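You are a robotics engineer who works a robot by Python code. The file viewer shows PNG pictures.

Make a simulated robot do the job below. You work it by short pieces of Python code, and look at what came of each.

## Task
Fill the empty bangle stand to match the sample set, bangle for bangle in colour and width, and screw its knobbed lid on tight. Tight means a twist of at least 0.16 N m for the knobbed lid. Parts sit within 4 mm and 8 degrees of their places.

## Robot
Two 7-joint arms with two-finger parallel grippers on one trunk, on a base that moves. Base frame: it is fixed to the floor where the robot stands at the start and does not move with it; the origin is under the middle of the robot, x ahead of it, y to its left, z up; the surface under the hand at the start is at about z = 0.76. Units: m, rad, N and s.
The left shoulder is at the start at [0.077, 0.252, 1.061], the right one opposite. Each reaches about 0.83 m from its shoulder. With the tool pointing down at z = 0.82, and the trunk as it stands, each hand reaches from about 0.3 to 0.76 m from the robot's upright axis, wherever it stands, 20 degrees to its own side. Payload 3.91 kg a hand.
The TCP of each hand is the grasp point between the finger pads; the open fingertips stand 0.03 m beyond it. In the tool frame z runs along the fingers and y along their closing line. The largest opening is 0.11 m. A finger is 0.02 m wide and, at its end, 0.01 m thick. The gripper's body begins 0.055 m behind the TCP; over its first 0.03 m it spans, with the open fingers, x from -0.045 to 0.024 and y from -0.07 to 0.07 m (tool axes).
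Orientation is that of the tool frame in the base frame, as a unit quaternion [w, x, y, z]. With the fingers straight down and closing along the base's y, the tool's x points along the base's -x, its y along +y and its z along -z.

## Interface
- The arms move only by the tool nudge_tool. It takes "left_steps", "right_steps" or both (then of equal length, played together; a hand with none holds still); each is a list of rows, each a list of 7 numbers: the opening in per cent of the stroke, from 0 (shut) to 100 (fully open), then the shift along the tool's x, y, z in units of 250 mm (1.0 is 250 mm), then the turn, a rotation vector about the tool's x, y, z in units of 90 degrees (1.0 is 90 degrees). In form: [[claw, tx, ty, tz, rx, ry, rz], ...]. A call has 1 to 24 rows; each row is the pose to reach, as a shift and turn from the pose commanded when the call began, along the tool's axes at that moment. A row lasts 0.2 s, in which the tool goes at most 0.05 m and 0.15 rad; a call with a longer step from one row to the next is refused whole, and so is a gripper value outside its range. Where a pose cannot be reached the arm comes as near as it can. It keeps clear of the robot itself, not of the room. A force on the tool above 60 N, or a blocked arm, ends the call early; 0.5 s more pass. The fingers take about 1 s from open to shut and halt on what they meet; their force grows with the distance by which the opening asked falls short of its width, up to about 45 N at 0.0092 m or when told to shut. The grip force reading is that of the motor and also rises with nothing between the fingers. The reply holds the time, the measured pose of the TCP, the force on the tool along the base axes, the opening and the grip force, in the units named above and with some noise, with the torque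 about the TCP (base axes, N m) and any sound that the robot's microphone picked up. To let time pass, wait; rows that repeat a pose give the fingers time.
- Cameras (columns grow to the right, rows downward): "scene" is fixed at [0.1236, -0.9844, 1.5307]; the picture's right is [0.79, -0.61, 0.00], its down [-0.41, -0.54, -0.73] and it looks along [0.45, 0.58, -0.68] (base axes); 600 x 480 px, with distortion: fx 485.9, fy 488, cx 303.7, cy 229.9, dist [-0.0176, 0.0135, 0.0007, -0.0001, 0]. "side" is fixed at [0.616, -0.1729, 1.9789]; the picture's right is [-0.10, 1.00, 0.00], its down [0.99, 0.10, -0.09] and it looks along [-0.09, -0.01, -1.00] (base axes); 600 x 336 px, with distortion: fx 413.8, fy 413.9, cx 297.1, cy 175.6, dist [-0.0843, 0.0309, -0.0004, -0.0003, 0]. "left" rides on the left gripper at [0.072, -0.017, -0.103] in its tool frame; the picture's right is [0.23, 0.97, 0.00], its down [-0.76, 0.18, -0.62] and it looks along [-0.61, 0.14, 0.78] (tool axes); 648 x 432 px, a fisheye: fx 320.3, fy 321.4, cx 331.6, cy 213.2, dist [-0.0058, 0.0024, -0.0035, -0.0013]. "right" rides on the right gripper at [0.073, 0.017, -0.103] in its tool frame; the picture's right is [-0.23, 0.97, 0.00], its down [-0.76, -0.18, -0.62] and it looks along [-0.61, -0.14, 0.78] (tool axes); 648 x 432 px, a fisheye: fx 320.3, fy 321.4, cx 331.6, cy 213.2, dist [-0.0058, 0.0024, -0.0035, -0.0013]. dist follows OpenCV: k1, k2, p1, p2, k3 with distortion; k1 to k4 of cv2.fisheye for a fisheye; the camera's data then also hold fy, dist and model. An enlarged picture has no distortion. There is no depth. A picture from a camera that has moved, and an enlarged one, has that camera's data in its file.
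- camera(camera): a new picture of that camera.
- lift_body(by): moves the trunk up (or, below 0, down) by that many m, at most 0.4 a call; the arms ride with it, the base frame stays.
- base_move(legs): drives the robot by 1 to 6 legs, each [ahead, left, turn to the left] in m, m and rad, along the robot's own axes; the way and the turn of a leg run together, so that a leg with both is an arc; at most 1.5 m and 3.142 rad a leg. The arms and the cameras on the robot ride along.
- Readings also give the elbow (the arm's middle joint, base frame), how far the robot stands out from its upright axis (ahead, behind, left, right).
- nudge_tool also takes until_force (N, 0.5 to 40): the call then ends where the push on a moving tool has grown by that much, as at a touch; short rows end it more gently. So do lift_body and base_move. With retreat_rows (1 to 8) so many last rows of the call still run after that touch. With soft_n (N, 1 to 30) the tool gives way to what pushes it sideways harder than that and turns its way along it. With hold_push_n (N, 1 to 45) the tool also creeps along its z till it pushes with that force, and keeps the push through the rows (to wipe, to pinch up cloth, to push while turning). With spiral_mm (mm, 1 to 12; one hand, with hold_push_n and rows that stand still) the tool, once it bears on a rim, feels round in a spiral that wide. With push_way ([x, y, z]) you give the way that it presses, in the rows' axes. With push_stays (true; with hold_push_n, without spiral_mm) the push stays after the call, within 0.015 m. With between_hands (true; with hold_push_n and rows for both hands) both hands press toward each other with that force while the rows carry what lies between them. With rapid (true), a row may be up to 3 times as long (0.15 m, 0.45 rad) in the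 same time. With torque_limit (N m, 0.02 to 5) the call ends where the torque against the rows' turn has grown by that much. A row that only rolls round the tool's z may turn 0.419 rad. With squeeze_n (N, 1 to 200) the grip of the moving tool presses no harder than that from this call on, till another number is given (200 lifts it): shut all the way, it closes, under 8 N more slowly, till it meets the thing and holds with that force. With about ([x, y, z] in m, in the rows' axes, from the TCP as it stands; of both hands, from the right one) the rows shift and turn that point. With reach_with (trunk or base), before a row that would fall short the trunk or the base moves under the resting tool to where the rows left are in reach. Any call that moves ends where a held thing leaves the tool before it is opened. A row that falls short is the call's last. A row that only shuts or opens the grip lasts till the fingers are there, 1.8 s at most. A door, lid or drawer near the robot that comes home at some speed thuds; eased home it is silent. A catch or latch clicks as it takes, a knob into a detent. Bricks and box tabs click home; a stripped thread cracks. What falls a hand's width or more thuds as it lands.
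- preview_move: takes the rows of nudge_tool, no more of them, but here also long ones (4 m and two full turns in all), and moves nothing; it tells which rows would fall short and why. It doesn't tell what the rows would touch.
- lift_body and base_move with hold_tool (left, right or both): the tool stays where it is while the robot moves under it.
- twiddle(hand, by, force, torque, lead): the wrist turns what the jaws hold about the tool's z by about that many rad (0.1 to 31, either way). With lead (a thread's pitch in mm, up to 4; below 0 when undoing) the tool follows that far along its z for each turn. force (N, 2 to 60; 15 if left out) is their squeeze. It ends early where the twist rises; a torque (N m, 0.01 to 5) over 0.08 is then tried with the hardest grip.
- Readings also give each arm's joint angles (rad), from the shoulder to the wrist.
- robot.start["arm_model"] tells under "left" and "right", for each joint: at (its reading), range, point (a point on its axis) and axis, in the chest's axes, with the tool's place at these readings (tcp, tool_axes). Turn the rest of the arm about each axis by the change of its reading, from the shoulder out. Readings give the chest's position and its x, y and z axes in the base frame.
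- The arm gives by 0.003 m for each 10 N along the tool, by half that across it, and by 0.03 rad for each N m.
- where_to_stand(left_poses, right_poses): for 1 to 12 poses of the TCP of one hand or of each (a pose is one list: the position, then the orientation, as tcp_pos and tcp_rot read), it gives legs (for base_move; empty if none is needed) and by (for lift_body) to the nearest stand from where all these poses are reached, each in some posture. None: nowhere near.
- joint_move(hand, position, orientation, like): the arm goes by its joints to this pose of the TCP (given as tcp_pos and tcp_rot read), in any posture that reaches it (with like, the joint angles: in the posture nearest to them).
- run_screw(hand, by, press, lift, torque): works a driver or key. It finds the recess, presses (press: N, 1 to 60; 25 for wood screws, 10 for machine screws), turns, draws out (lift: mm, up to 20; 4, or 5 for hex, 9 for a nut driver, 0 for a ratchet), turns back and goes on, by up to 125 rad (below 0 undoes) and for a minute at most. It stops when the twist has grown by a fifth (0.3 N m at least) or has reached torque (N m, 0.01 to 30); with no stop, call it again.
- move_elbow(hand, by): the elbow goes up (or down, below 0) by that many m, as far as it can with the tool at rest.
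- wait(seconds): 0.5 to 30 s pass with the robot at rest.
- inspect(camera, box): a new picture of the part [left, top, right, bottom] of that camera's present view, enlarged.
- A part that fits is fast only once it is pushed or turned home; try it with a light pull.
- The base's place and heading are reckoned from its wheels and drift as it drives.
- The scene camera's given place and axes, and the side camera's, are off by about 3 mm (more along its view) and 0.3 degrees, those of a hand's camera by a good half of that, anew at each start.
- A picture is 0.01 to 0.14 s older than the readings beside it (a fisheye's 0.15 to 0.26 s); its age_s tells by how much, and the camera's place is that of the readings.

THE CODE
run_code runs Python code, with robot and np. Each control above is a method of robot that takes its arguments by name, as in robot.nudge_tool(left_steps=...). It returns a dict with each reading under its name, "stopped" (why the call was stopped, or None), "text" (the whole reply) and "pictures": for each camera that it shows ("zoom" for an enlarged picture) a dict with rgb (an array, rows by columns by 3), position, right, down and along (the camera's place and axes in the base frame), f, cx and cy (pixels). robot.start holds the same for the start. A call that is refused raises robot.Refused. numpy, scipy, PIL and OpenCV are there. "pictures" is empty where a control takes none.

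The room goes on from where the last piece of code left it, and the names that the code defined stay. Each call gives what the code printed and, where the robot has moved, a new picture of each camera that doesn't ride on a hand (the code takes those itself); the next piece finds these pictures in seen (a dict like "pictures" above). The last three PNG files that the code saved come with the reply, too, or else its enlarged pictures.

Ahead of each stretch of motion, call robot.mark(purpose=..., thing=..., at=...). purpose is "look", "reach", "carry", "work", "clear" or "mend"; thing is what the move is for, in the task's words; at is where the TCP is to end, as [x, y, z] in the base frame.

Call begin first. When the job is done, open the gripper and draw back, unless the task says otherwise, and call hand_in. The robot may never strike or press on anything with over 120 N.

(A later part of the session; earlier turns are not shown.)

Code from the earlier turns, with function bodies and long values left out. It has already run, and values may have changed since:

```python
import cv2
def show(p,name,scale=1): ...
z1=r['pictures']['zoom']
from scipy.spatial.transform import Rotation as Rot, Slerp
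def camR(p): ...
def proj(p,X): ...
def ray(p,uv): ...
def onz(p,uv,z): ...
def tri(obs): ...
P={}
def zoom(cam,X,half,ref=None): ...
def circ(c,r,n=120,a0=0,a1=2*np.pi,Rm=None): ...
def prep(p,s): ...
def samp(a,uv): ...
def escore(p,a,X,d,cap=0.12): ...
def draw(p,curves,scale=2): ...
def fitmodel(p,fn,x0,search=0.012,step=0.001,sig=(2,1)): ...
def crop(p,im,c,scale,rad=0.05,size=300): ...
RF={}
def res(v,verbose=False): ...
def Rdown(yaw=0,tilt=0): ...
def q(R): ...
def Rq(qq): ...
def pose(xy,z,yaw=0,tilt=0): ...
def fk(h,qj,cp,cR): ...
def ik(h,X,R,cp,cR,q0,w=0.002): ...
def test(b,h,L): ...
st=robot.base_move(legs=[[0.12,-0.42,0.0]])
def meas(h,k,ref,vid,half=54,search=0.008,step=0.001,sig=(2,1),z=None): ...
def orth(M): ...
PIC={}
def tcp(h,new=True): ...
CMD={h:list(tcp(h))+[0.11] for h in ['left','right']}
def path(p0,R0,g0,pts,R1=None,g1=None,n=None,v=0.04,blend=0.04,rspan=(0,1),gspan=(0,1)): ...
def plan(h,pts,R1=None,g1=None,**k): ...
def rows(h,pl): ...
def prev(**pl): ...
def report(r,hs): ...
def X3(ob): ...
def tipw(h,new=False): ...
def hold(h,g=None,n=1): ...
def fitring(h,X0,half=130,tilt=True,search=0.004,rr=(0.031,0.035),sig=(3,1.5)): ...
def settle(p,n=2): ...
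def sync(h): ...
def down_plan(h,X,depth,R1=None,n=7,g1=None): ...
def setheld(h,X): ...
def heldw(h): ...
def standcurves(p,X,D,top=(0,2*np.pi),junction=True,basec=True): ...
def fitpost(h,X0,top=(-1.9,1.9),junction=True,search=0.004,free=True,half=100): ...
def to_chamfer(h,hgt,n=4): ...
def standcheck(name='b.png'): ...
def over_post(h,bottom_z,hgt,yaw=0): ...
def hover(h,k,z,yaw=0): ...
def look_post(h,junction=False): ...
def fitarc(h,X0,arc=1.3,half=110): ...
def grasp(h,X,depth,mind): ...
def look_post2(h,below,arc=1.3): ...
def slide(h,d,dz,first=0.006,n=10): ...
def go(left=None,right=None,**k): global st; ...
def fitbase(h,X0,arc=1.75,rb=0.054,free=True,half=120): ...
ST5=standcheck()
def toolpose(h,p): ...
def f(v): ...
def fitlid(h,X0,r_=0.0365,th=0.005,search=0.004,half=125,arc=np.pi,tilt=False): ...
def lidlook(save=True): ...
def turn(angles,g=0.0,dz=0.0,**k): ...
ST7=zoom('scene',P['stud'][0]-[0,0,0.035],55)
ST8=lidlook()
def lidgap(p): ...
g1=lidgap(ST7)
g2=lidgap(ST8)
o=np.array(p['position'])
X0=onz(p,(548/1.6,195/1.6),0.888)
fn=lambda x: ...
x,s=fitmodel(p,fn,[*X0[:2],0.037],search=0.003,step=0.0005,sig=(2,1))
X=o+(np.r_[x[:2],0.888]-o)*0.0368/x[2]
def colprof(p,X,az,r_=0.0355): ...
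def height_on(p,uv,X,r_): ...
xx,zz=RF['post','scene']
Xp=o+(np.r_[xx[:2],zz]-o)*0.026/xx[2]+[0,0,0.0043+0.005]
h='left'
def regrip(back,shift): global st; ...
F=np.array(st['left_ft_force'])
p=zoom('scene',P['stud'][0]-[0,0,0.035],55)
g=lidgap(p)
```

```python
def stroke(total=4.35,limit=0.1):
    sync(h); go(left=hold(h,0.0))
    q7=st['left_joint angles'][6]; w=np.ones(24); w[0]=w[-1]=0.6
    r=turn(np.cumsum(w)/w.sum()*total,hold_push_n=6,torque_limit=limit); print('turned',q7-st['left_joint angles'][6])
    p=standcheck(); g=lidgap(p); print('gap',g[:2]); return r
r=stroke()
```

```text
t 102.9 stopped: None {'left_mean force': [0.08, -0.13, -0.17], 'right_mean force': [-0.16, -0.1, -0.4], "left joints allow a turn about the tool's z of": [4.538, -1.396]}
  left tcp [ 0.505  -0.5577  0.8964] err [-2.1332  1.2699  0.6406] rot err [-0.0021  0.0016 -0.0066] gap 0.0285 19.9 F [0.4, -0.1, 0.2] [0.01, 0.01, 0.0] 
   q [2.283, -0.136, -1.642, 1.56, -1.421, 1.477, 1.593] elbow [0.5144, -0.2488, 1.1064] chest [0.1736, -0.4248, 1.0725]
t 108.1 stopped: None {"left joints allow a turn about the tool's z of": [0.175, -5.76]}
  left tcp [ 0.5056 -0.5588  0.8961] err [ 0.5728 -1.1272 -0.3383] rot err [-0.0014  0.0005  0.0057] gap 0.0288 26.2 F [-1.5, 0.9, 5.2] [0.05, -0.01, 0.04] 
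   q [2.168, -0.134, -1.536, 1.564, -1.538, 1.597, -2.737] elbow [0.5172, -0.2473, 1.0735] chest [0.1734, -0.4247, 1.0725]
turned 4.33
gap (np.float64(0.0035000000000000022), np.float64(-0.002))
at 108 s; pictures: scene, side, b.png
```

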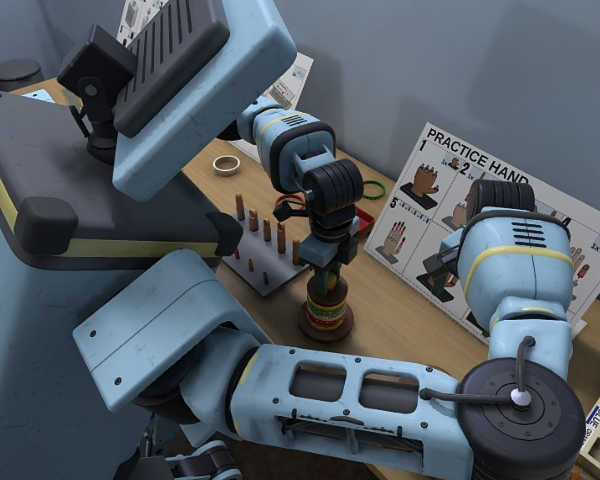

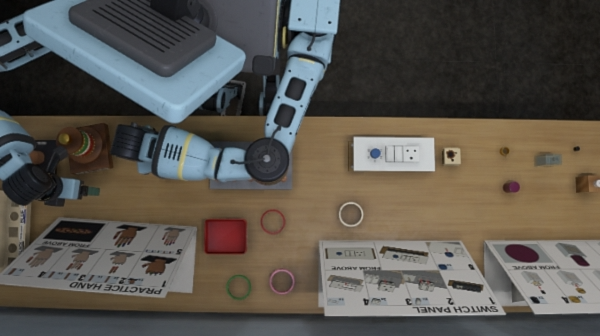

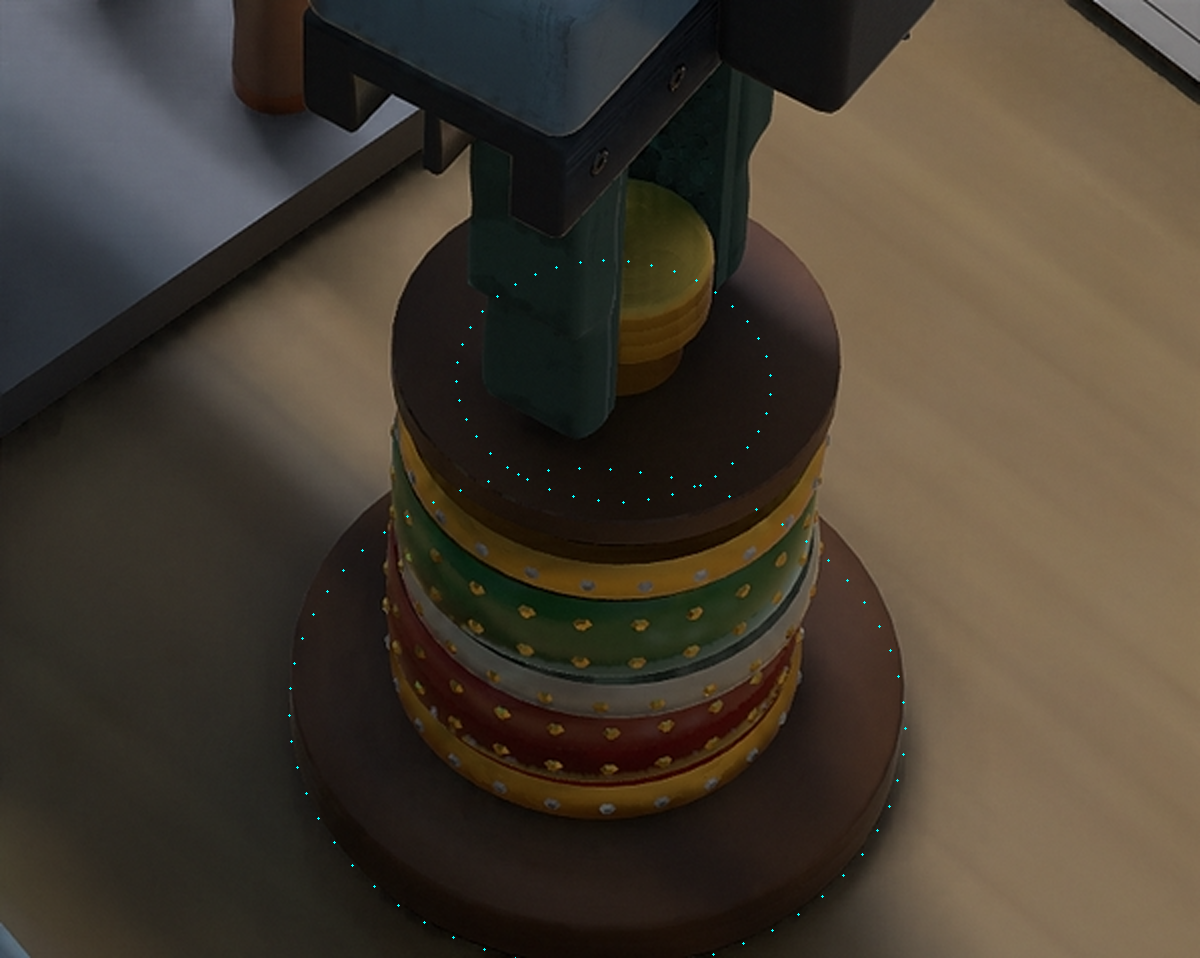

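```python
F=np.array(st['left_ft_force'])
d=regrip(4.35,[F[0]*0.00015,F[1]*0.00015,0.0015])
if abs(d[:2]).max()<0.003: r=stroke()
```

```text
t 111.2 stopped: None {"left joints allow a turn about the tool's z of": [4.538, -1.396]}
  left tcp [ 0.505  -0.5584  0.8938] err [-0.3521  0.3061 -3.7978] rot err [-0.0003 -0.0053 -0.0055] gap 0.0427 0.1 F [0.0, -1.4, 0.4] [-0.01, 0.03, 0.0] 
   q [2.238, -0.133, -1.607, 1.566, -1.471, 1.515, 1.604] elbow [0.5141, -0.2493, 1.096] chest [0.1724, -0.4244, 1.0725]
base [ 0.5061 -0.5595  0.7709] 0.07188018021031807 [ 0.0002 -0.0002 -0.0924]
t 112.2 stopped: None {'left_mean force': [0.01, 0.03, 0.02], 'right_mean force': [-0.14, -0.12, -0.19], "left joints allow a turn about the tool's z of": [4.538, -1.396]}
  left tcp [ 0.506 -0.558  0.894] err [0.9954 0.3431 0.2508] rot err [0.0032 0.0011 0.0012] gap 0.0285 25.8 F [0.2, 0.5, -0.2] [0.0, 0.02, 0.0] 
   q [2.236, -0.136, -1.607, 1.562, -1.47, 1.518, 1.606] elbow [0.5157, -0.2485, 1.095] chest [0.1724, -0.4243, 1.0725]
t 117.4 stopped: None {"left joints allow a turn about the tool's z of": [0.175, -5.76]}
  left tcp [ 0.5061 -0.5597  0.8923] err [ 0.0717 -1.6258 -1.7325] rot err [-0.0022  0.005   0.001 ] gap 0.0285 26.0 F [0.4, 0.2, 4.7] [0.06, 0.0, 0.03] 
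   q [2.155, -0.134, -1.534, 1.562, -1.548, 1.6, -2.74] elbow [0.5173, -0.2498, 1.0717] chest [0.1722, -0.4242, 1.0725]
turned 4.346
gap (np.float64(0.0026000000000000016), np.float64(-0.002))
at 117 s; pictures: scene, side, b.png
```

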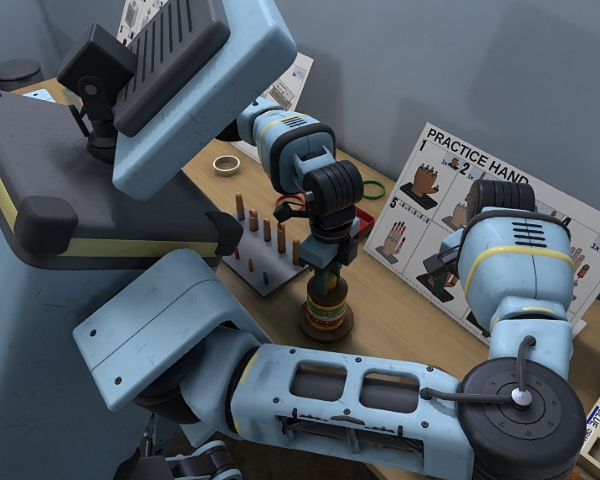

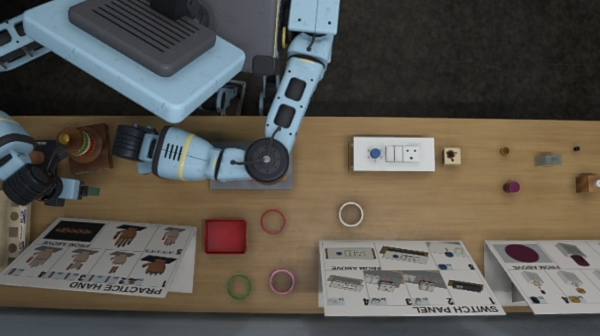

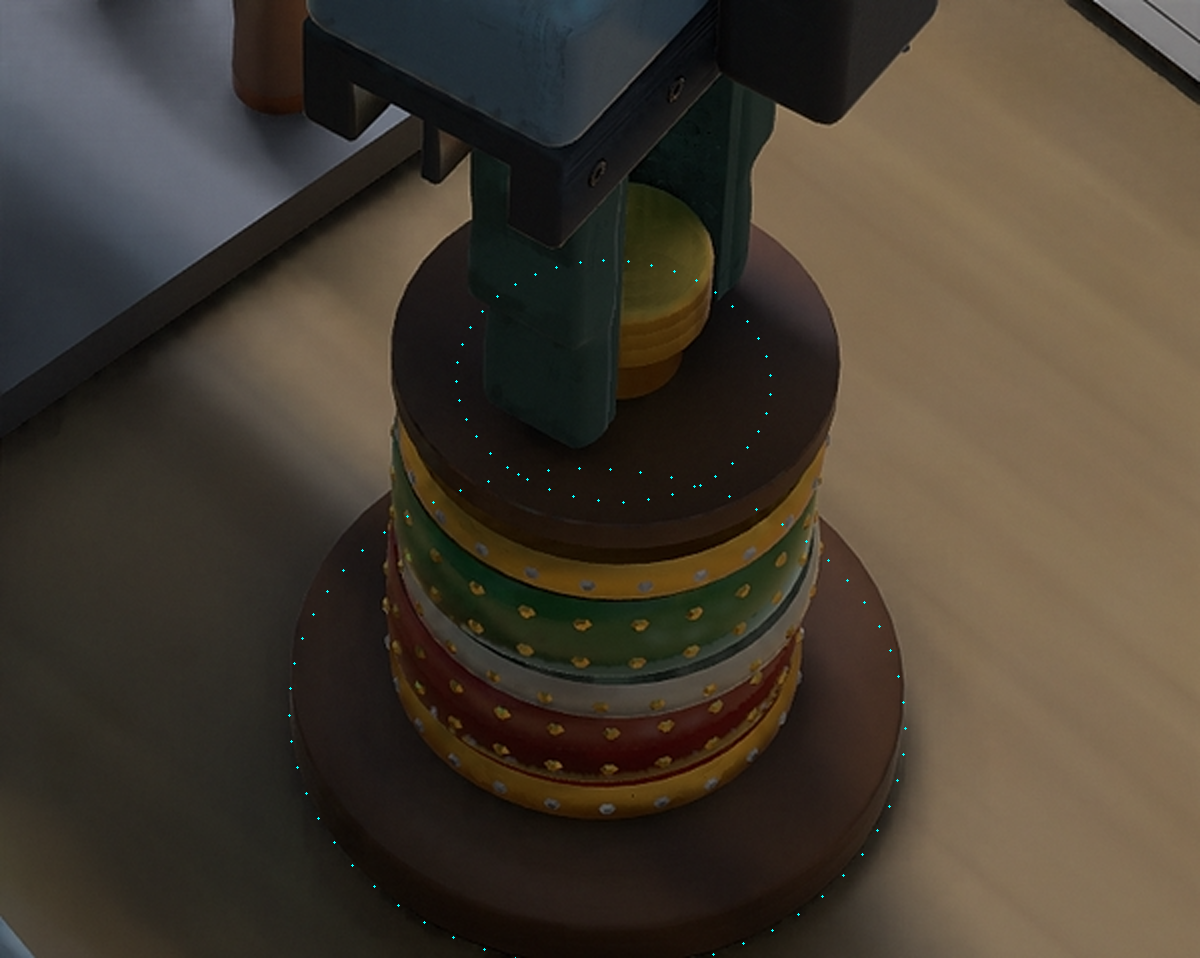

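```python
F=np.array(st['left_ft_force'])
d=regrip(4.35,[0,0,0.003])
if abs(d[:2]).max()<0.003: r=stroke()
```

```text
t 120.8 stopped: None {"left joints allow a turn about the tool's z of": [4.538, -1.396]}
  left tcp [ 0.5044 -0.5572  0.8919] err [-1.6763  2.5026 -3.4165] rot err [ 0.0023 -0.0098 -0.0004] gap 0.0425 0.0 F [-0.5, 0.0, -0.5] [0.03, -0.01, -0.01] 
   q [2.215, -0.136, -1.583, 1.566, -1.497, 1.546, 1.613] elbow [0.5147, -0.2516, 1.0867] chest [0.1721, -0.4243, 1.0712]
base [ 0.5059 -0.5582  0.7707] 0.07186215070321009 [ 0.0004 -0.0002 -0.0907]
t 121.8 stopped: None {'left_mean force': [0.07, 0.06, -0.29], 'right_mean force': [0.29, -0.37, -0.01], "left joints allow a turn about the tool's z of": [4.538, -1.396]}
  left tcp [ 0.5042 -0.5573  0.892 ] err [-0.181  -0.1183  0.0884] rot err [ 0.0002 -0.0001  0.0005] gap 0.0285 26.7 F [-0.1, 0.0, 0.2] [0.0, 0.0, 0.01] 
   q [2.215, -0.136, -1.583, 1.566, -1.497, 1.546, 1.614] elbow [0.5147, -0.2516, 1.0867] chest [0.172, -0.4244, 1.0712]
t 127.1 stopped: None {"left joints allow a turn about the tool's z of": [0.175, -5.76]}
  left tcp [ 0.505  -0.5583  0.8924] err [ 0.7942 -1.0337  0.3826] rot err [ 0.0014  0.0095 -0.0016] gap 0.0285 26.1 F [0.5, 0.6, 3.7] [0.01, -0.01, 0.04] 
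   q [2.15, -0.138, -1.525, 1.559, -1.553, 1.611, -2.742] elbow [0.5137, -0.2495, 1.0683] chest [0.1718, -0.4243, 1.0712]
turned 4.356
gap (np.float64(0.0017000000000000019), np.float64(-0.002))
at 127 s; pictures: scene, side, b.png
```

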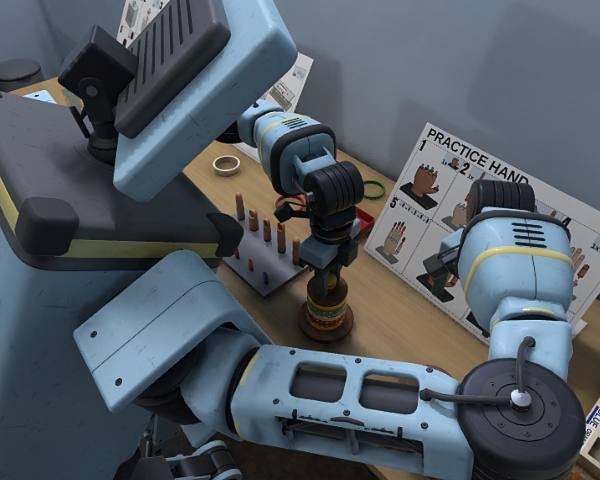

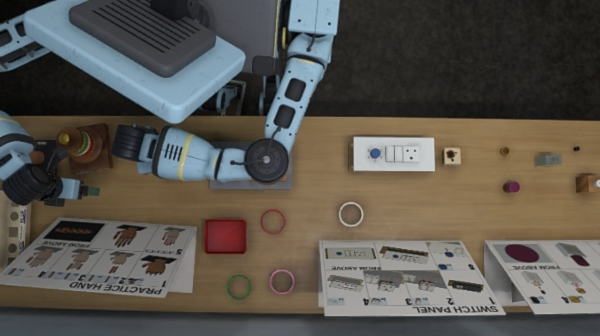

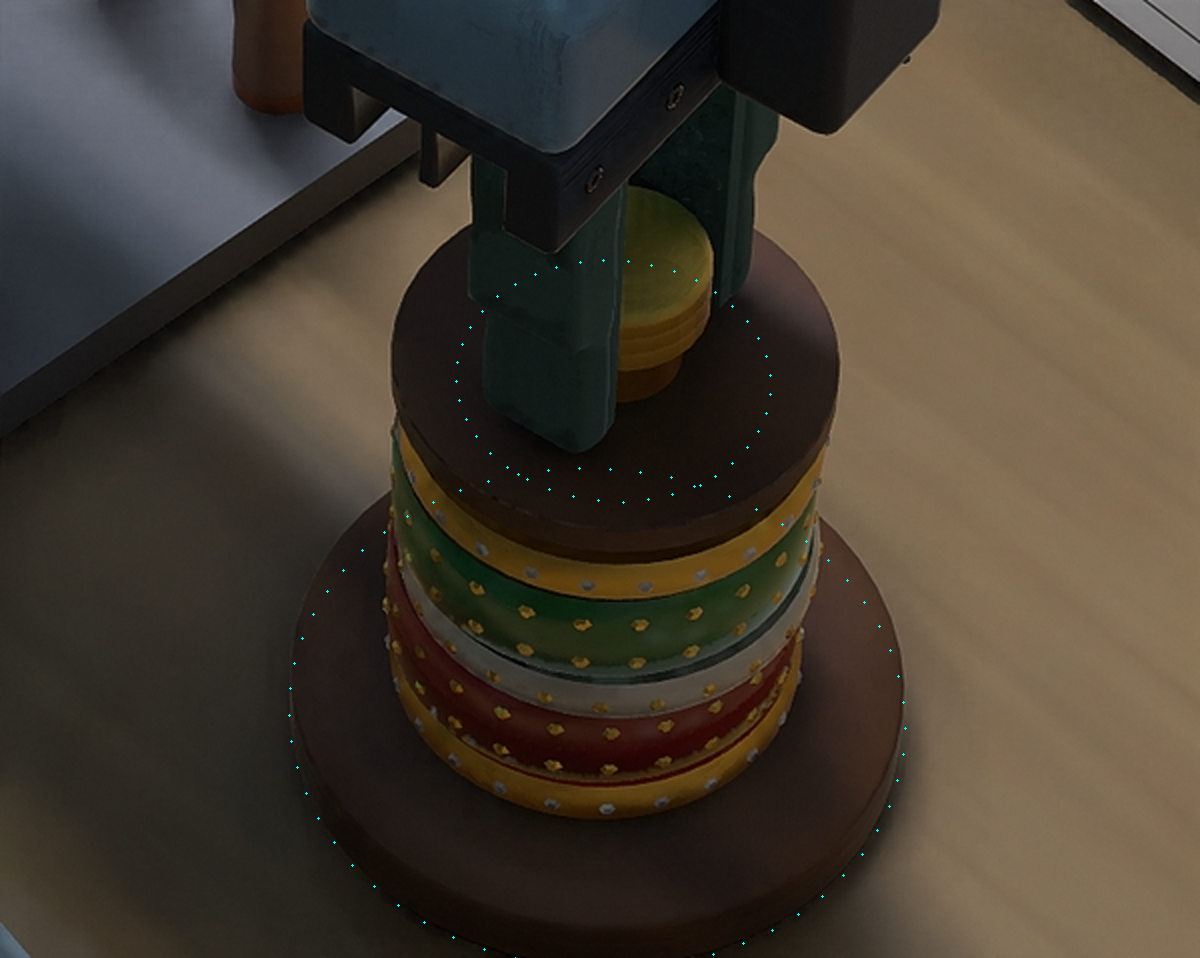

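```python
def slowstroke(parts=(2.175,2.175),limit=0.1):
    sync(h); go(left=hold(h,0.0)); q7=st['left_joint angles'][6]
    for tot in parts:
        r=turn(np.arange(1,21)/20*tot,hold_push_n=6,torque_limit=limit); print('turned',q7-st['left_joint angles'][6])
        if r['stopped'] or st['left_wrist_torque'][2]>0.09: break
    p=standcheck(); g=lidgap(p); print('gap',g[:2]); return r
d=regrip(4.35,[0,0,0.0035])
if abs(d[:2]).max()<0.003: r=slowstroke()
```

```text
t 130.3 stopped: None {"left joints allow a turn about the tool's z of": [4.538, -1.396]}
  left tcp [ 0.5061 -0.5586  0.8928] err [ 1.0675 -0.3284 -3.0506] rot err [-0.0031 -0.0012  0.0041] gap 0.0415 0.1 F [0.4, -0.5, 0.5] [0.01, 0.03, 0.03] 
   q [2.183, -0.134, -1.559, 1.562, -1.52, 1.576, 1.611] elbow [0.5157, -0.2494, 1.0811] chest [0.1727, -0.4248, 1.0728]
base [ 0.5077 -0.5606  0.7716] 0.07056288529253371 [ 0.0008 -0.0011 -0.0907]
t 131.3 stopped: None {'left_mean force': [0.1, -0.64, 0.24], 'right_mean force': [-0.26, -0.19, 0.0], "left joints allow a turn about the tool's z of": [4.538, -1.396]}
  left tcp [ 0.5047 -0.5582  0.8917] err [-1.3815  0.4148 -1.1104] rot err [ 0.0014  0.0014 -0.0037] gap 0.0287 26.6 F [0.6, -0.6, 0.0] [-0.01, -0.02, 0.01] 
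   q [2.182, -0.136, -1.559, 1.56, -1.522, 1.576, 1.606] elbow [0.5172, -0.2504, 1.0795] chest [0.1727, -0.4248, 1.0728]
t 133.9 stopped: stopped in row 11 (left hand): the torque grew by the amount asked; the commanded pose is now the measured one {"left joints allow a turn about the tool's z of": [3.491, -2.269], 'stopped in row 11 (left hand)': 'the torque grew by the amount asked; the commanded pose is now the measured one'}
  left tcp [ 0.5045 -0.5584  0.8917] err [-0.1622 -0.2229  0.0047] rot err [0.0014 0.0025 1.209 ] gap 0.0287 26.4 F [-0.2, 0.6, 0.1] [-0.01, 0.0, -0.16] 
   q [2.168, -0.136, -1.545, 1.562, -1.536, 1.59, 0.642] elbow [0.5155, -0.2497, 1.0765] chest [0.1727, -0.4248, 1.0727]
turned 0.9640000000000001
gap (np.float64(0.0015000000000000013), np.float64(-0.002))
at 134 s; pictures: scene, side, b.png
```

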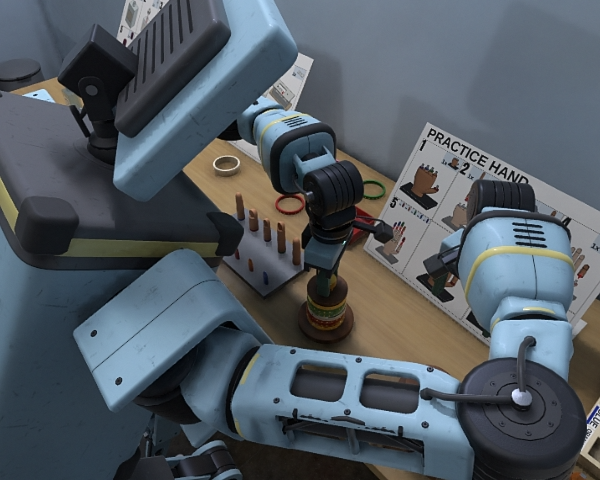

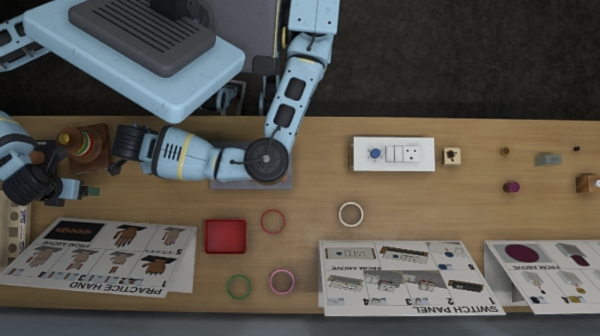

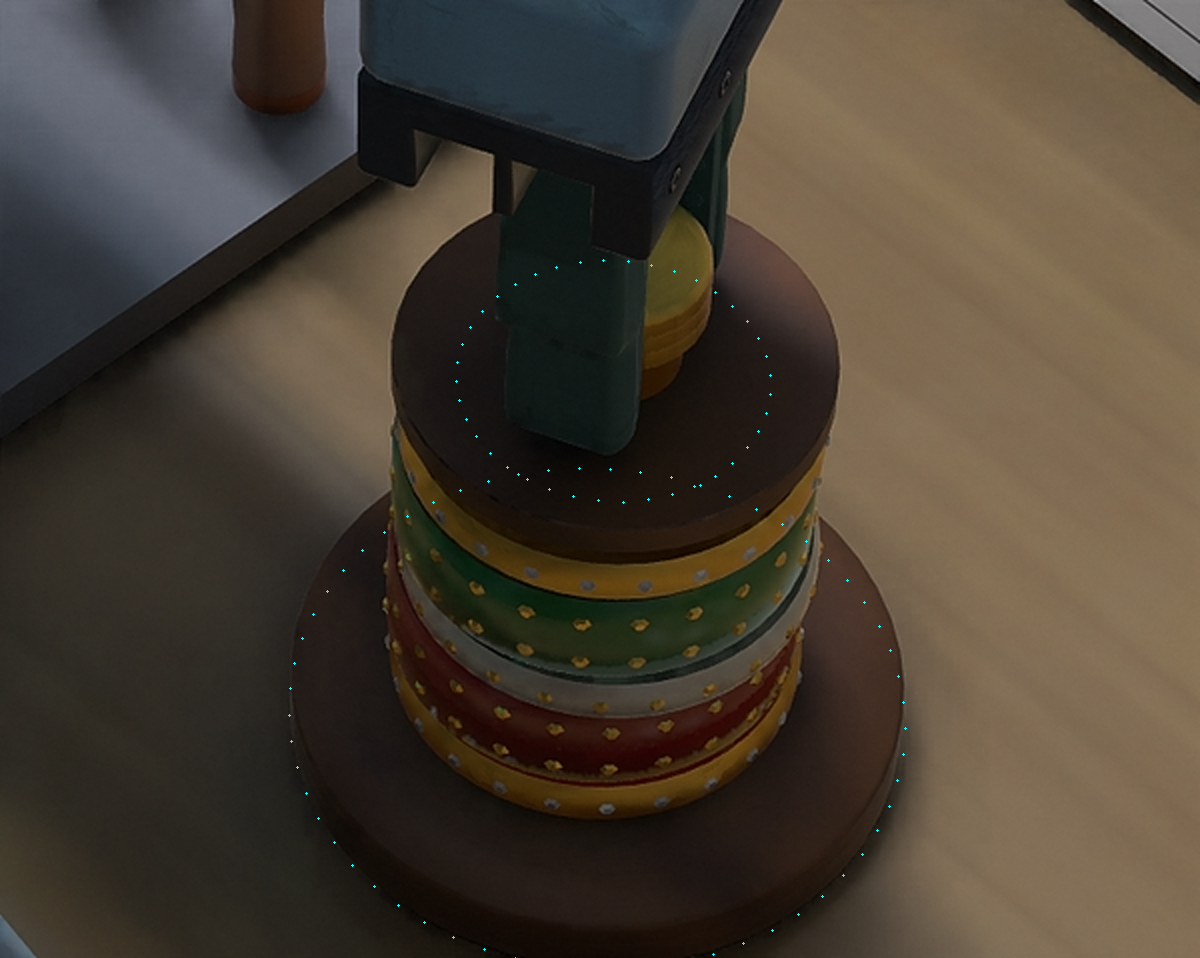

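```python
def yawnow(): 
    R=tcp(h,False)[1]; x=R.apply([1,0,0]); return np.arctan2(-x[1],-x[0])
y0=yawnow(); SB=zoom('scene',P['stud'][0]-[0,0,0.035],55)
r=turn(np.array([0.015,0.03,0.045,0.06,0.06,0.06]),hold_push_n=8,torque_limit=0.48); print(y0-yawnow()); print(r['text'])
```

```text
t 135.2 stopped: None {'left_mean force': [-0.03, 0.98, 8.94], 'right_mean force': [0.56, -0.25, 0.32], "left joints allow a turn about the tool's z of": [3.491, -2.443]}
  left tcp [ 0.5057 -0.5583  0.8926] err [1.2078 0.1853 0.8592] rot err [-0.0011 -0.0034  0.0148] gap 0.0287 26.9 F [0.1, 0.5, 6.3] [0.04, 0.01, 0.2] 
   q [2.168, -0.134, -1.545, 1.562, -1.538, 1.588, 0.597] elbow [0.514, -0.2514, 1.0735] chest [0.1724, -0.4246, 1.0728]
0.04525240597306546
t: 135.2
left_tcp_pos: [0.5041, -0.5583, 0.8919]
left_tcp_rot: [0.002, 0.85, -0.527, 0.001]
left_ft_force: [0.1, 0.5, 6.3]
left_mean force: [-0.03, 0.98, 8.94]
left_wrist_torque: [0.04, 0.01, 0.2]
left_finger_gap: 0.0287
left_finger_force: 26.9
left_joint angles: [2.168, -0.134, -1.545, 1.562, -1.538, 1.588, 0.597]
left_elbow: [0.514, -0.2514, 1.0735]
right_tcp_pos: [0.6187, -0.7564, 0.9294]
right_tcp_rot: [0.0, 0.003, 1.0, -0.001]
right_ft_force: [0.6, 0.1, 0.5]
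right_mean force: [0.56, -0.25, 0.32]
right_wrist_torque: [0.0, 0.01, -0.01]
right_finger_gap: 0.0922
right_finger_force: 0.1
right_joint angles: [-0.656, 2.126, 1.283, 1.812, 1.749, -1.541, 0.764]
right_elbow: [0.3775, -0.9445, 1.124]
left joints allow a turn about the tool's z of: [3.491, -2.443]
trunk travel left (down, up): [-0.325, 0.189]
robot x, y, heading: [0.1164, -0.424, -0.007]
stands out: [0.561, 0.312, 0.314, 0.593]
chest position: [0.1724, -0.4246, 1.0728]
chest axes: [[0.846, -0.0064, -0.5331], [0.0075, 1.0, -0.0002], [0.5331, -0.0038, 0.8461]]
at 135 s; pictures: scene, side, 367_zoom.png
```

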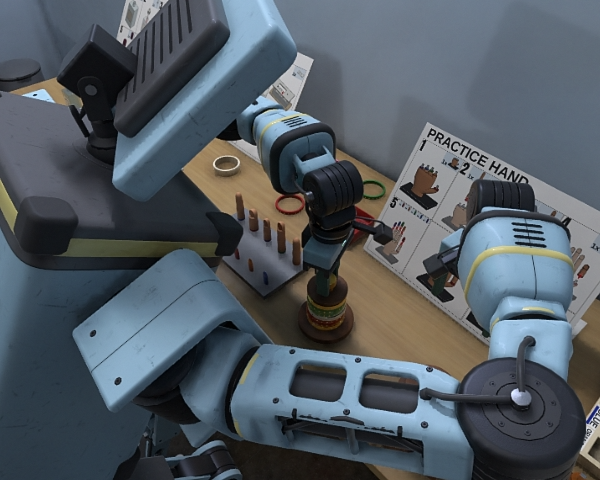

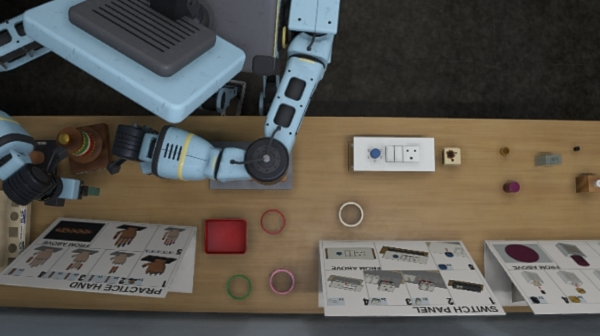

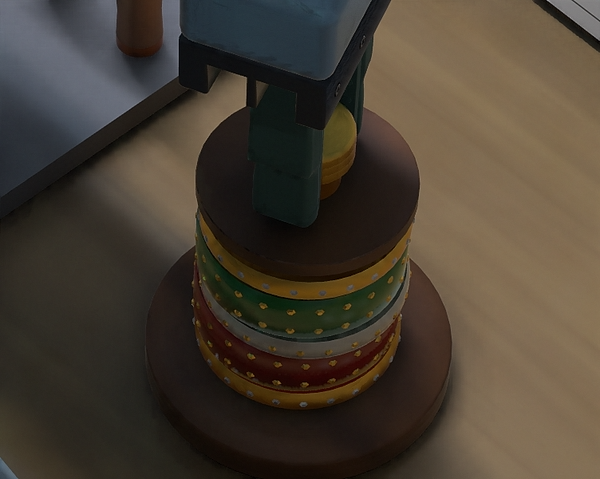

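```python
r=turn(np.array([0.015,0.03,0.045,0.06,0.06,0.06]),hold_push_n=8,torque_limit=0.25); print(y0-yawnow())
SB2=standcheck()
# has the stack (and with it the stand) turned?
g=lambda p:cv2.cvtColor(p['rgb'],cv2.COLOR_RGB2GRAY)[350:415,250:360].astype(np.float32)
print(cv2.phaseCorrelate(g(SB),g(SB2)),cv2.phaseCorrelate(g(ST5),g(SB2)))
```

```text
t 136.6 stopped: None {'left_mean force': [0.31, 0.43, 7.71], 'right_mean force': [-0.15, -0.39, 0.1], "left joints allow a turn about the tool's z of": [3.491, -2.443]}
  left tcp [ 0.5048 -0.5579  0.8928] err [-0.9448  0.4129  0.2802] rot err [-0.0012  0.0013  0.0024] gap 0.0287 26.0 F [0.0, 1.0, 9.4] [0.01, 0.01, 0.22] 
   q [2.166, -0.133, -1.543, 1.566, -1.541, 1.588, 0.539] elbow [0.5134, -0.2511, 1.0737] chest [0.1724, -0.4246, 1.0728]
0.10288832790473856
((-0.015132682545370812, -0.010359388077105791), 0.9851943396859699) ((-0.13114238417114166, -0.20923188176450225), 0.8969718975049478)
at 137 s; pictures: scene, side, b.png
```

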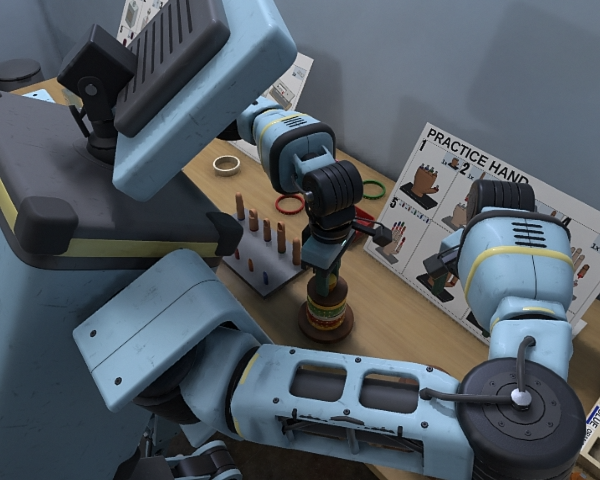

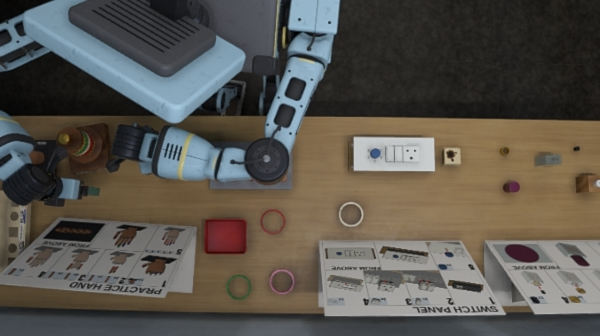

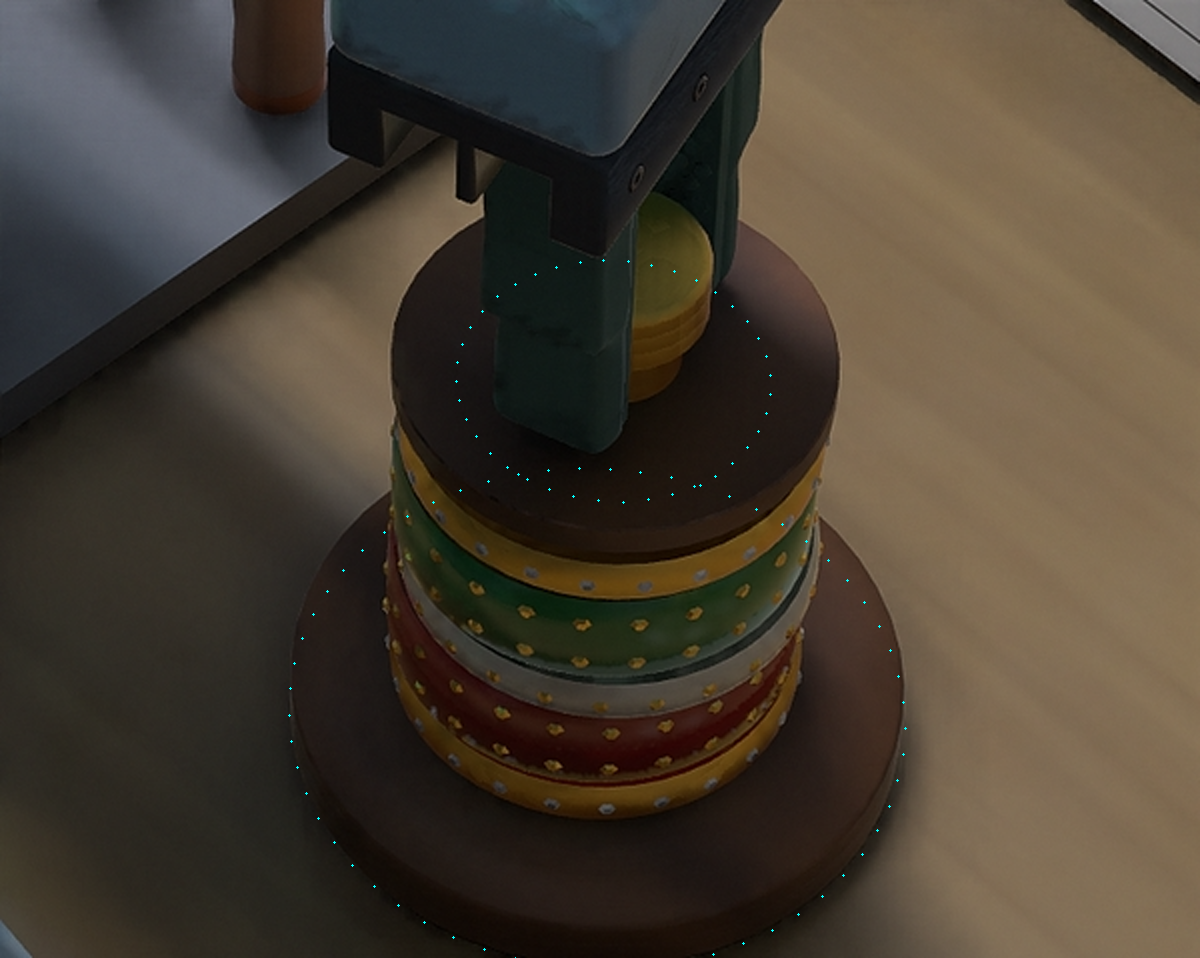

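```python
r=turn(np.array([0.02,0.045,0.07,0.09,0.09]),hold_push_n=8,torque_limit=0.25); print(y0-yawnow())
SB2=zoom('scene',P['stud'][0]-[0,0,0.035],55); print(cv2.phaseCorrelate(g(SB),g(SB2)))
print([l for l in r['text'].split('\n') if 'sound' in l or 'crack' in l or 'heard' in l])
```

```text
t 137.9 stopped: None {"left joints allow a turn about the tool's z of": [3.316, -2.618]}
  left tcp [ 0.5049 -0.5579  0.8933] err [ 0.0828 -0.0236  0.4178] rot err [ 0.001   0.0019 -0.0017] gap 0.0287 26.6 F [-0.4, 0.8, 5.2] [-0.03, 0.01, 0.28] 
   q [2.164, -0.134, -1.543, 1.564, -1.539, 1.59, 0.447] elbow [0.514, -0.249, 1.0715] chest [0.1724, -0.4246, 1.0728]
0.19456522382855912
((0.02996340761496441, -0.002882192552057461), 0.9751538988616731)
[]
at 138 s; pictures: scene, side, 377_zoom.png
```

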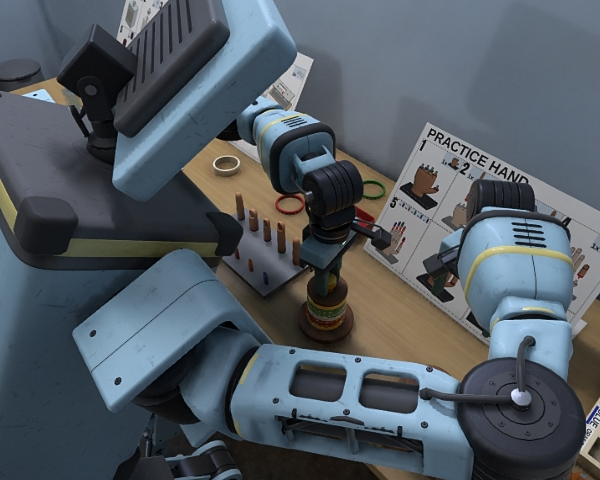

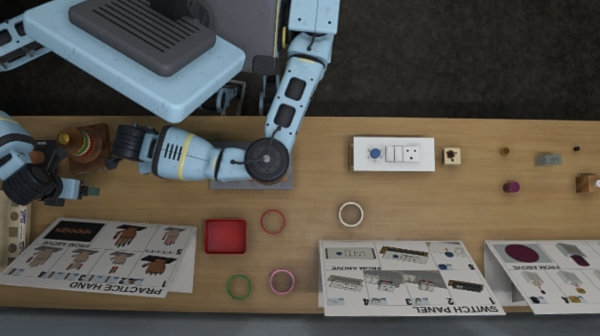

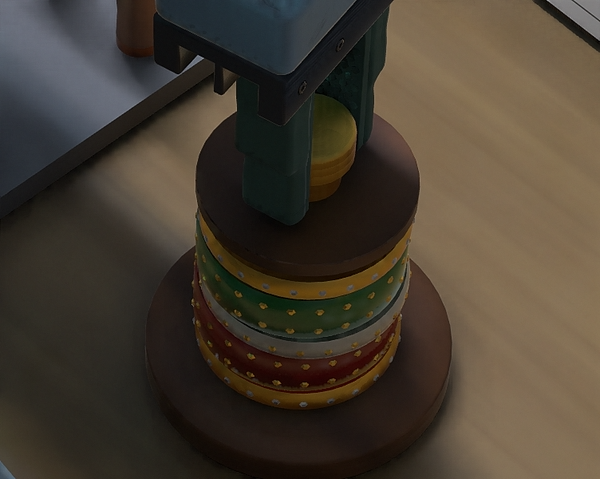

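```python
robot.mark(purpose='clear',thing='knobbed lid',at=[0.5,-0.42,1.0])
sync(h); c,R,_=CMD[h]
pl_=[(c+[0,0,0.0015],R,0.06)]*2+[(c+[0,0,0.002],R,0.06)]+path(c+[0,0,0.002],R,0.06,[[c[0],c[1],0.98],[0.5,-0.42,1.0]],g1=0.11,n=10,blend=0.04)
prev(left=pl_); go(left=pl_)
pa=zoom('scene',P['stud'][0]-[0,0,0.03],60); pb=zoom('left',[0.505,-0.559,0.83],80,PIC['left']); pc=zoom('left',[0.487,-0.812,0.85],60,PIC['left'])
show(pa,'a.png',1.6)
def fit_(a): return cv2.resize(a,(int(a.shape[1]*600/a.shape[0]),600))
show(np.hstack([fit_(pb['rgb']),fit_(pc['rgb'])]),'b.png')
s1=robot.camera(camera='side')['pictures']['side']['rgb']; show(np.vstack([robot.start['pictures']['side']['rgb'][105:320],s1[105:320]]),'c.png',2.2)
```

```text
every row is in reach
t 140.9 stopped: None {"left joints allow a turn about the tool's z of": [3.491, -2.793]}
  left tcp [ 0.5042 -0.4194  0.9964] err [ 4.1547  0.5801 -3.5934] rot err [ 0.0001 -0.004  -0.0091] gap 0.1086 0.1 F [-0.5, 0.5, 0.3] [0.0, -0.01, 0.0] 
   q [2.342, 0.269, -1.396, 1.923, -1.302, 1.71, 0.431] elbow [0.5119, -0.1168, 1.1339] chest [0.1727, -0.4235, 1.0719]
at 141 s; pictures: scene, side, a.png, b.png, c.png
```

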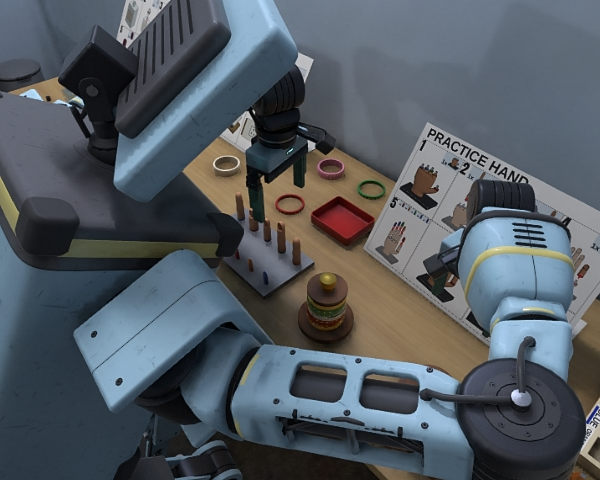

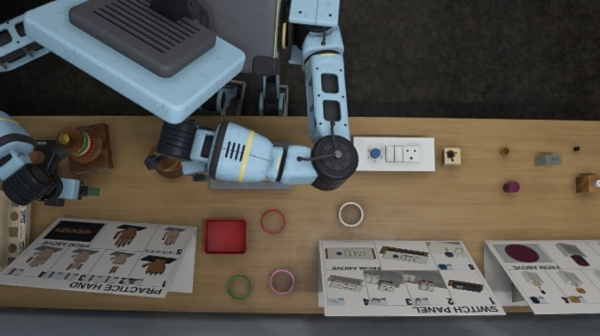

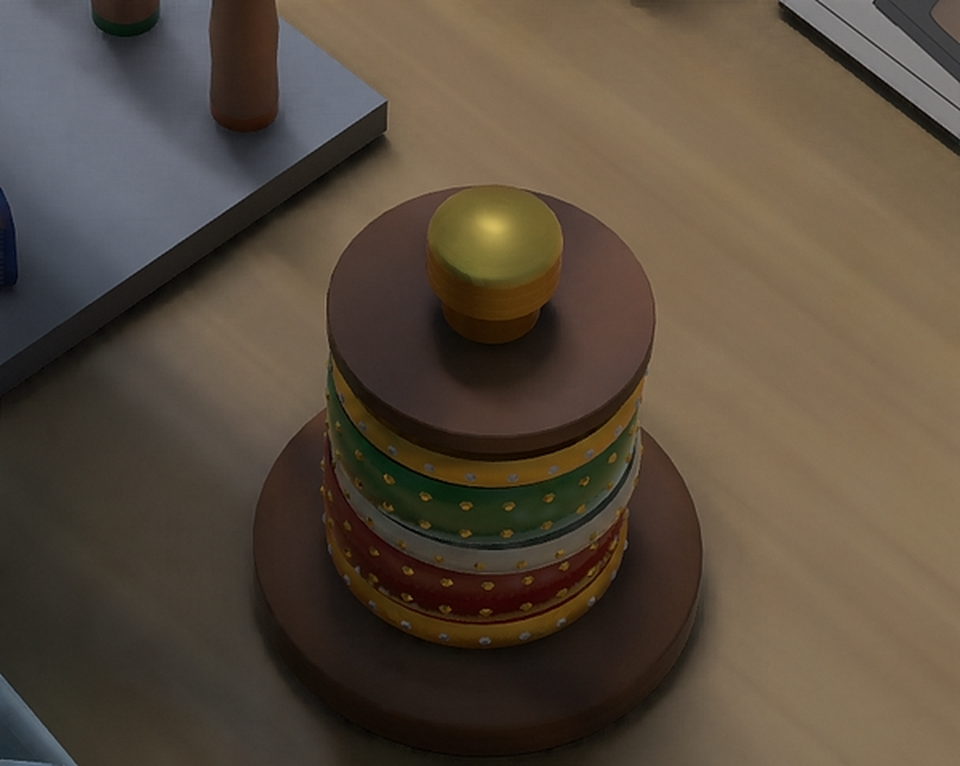

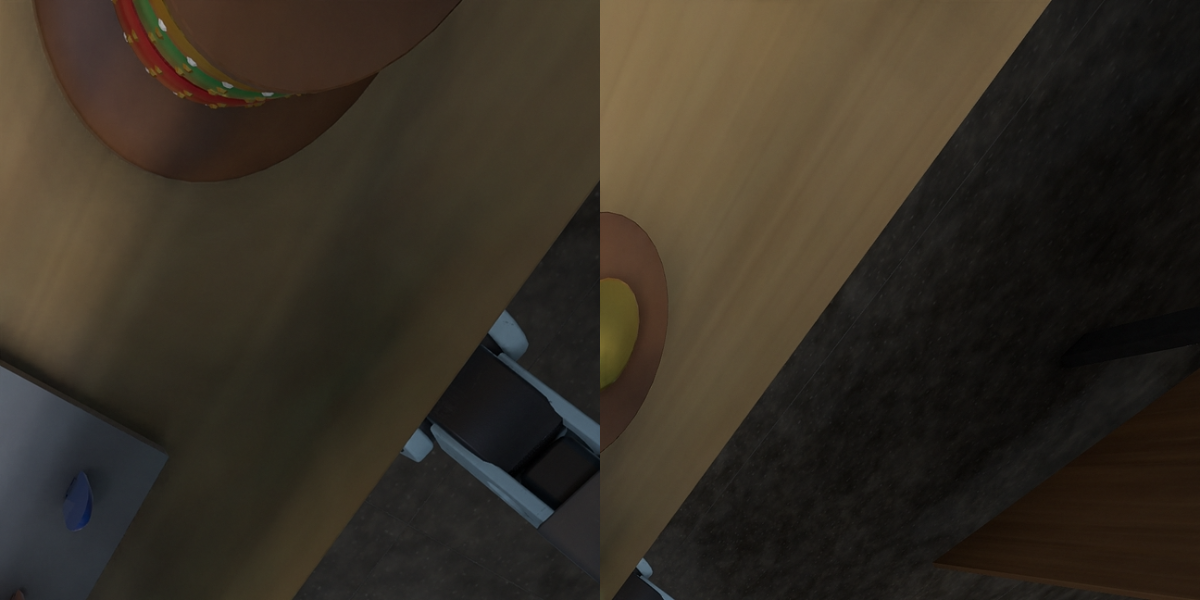

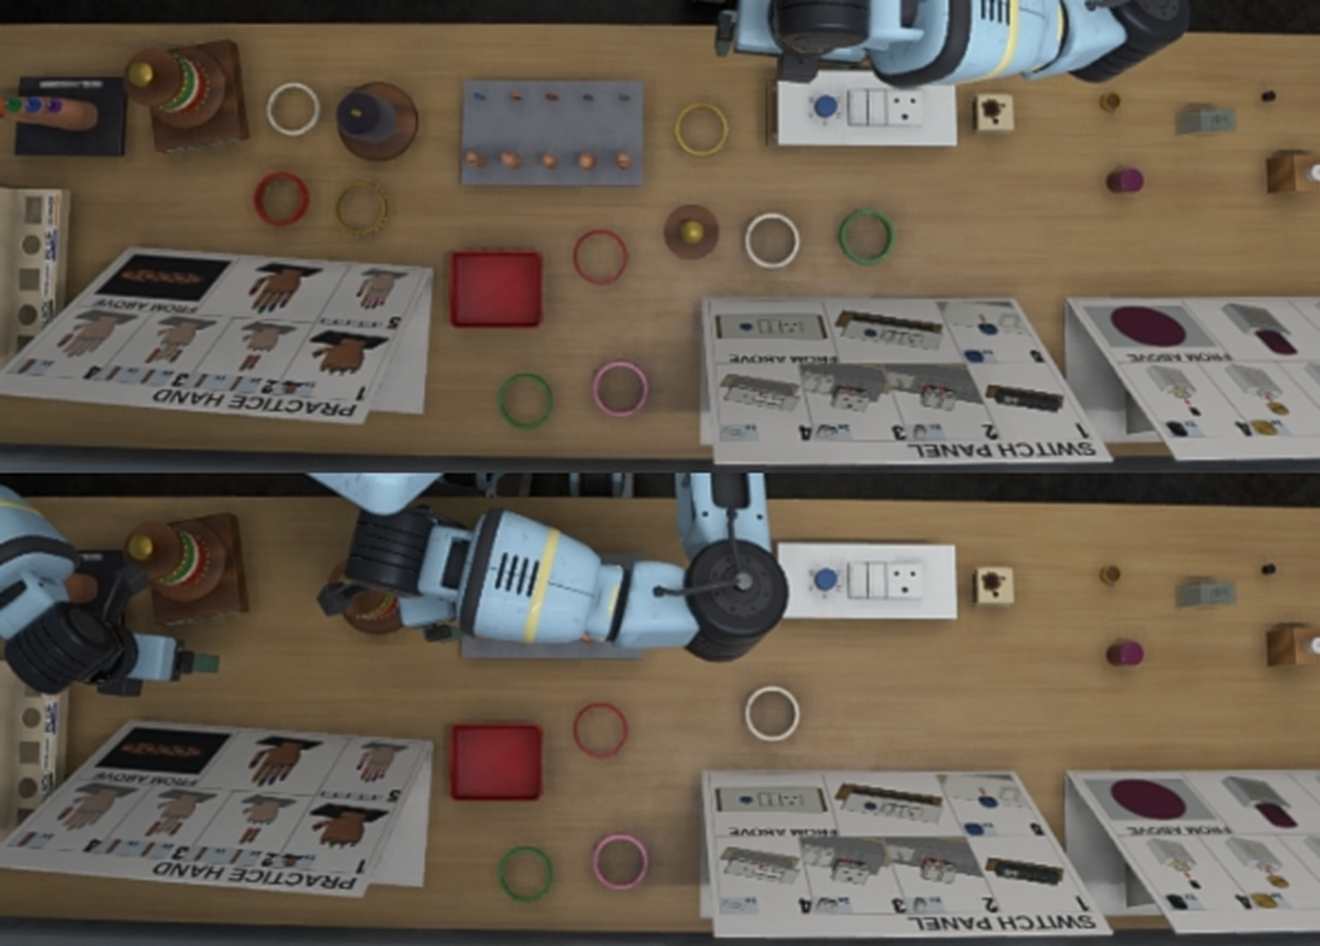

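Request:
hand_in()

```text
Handed in.
```

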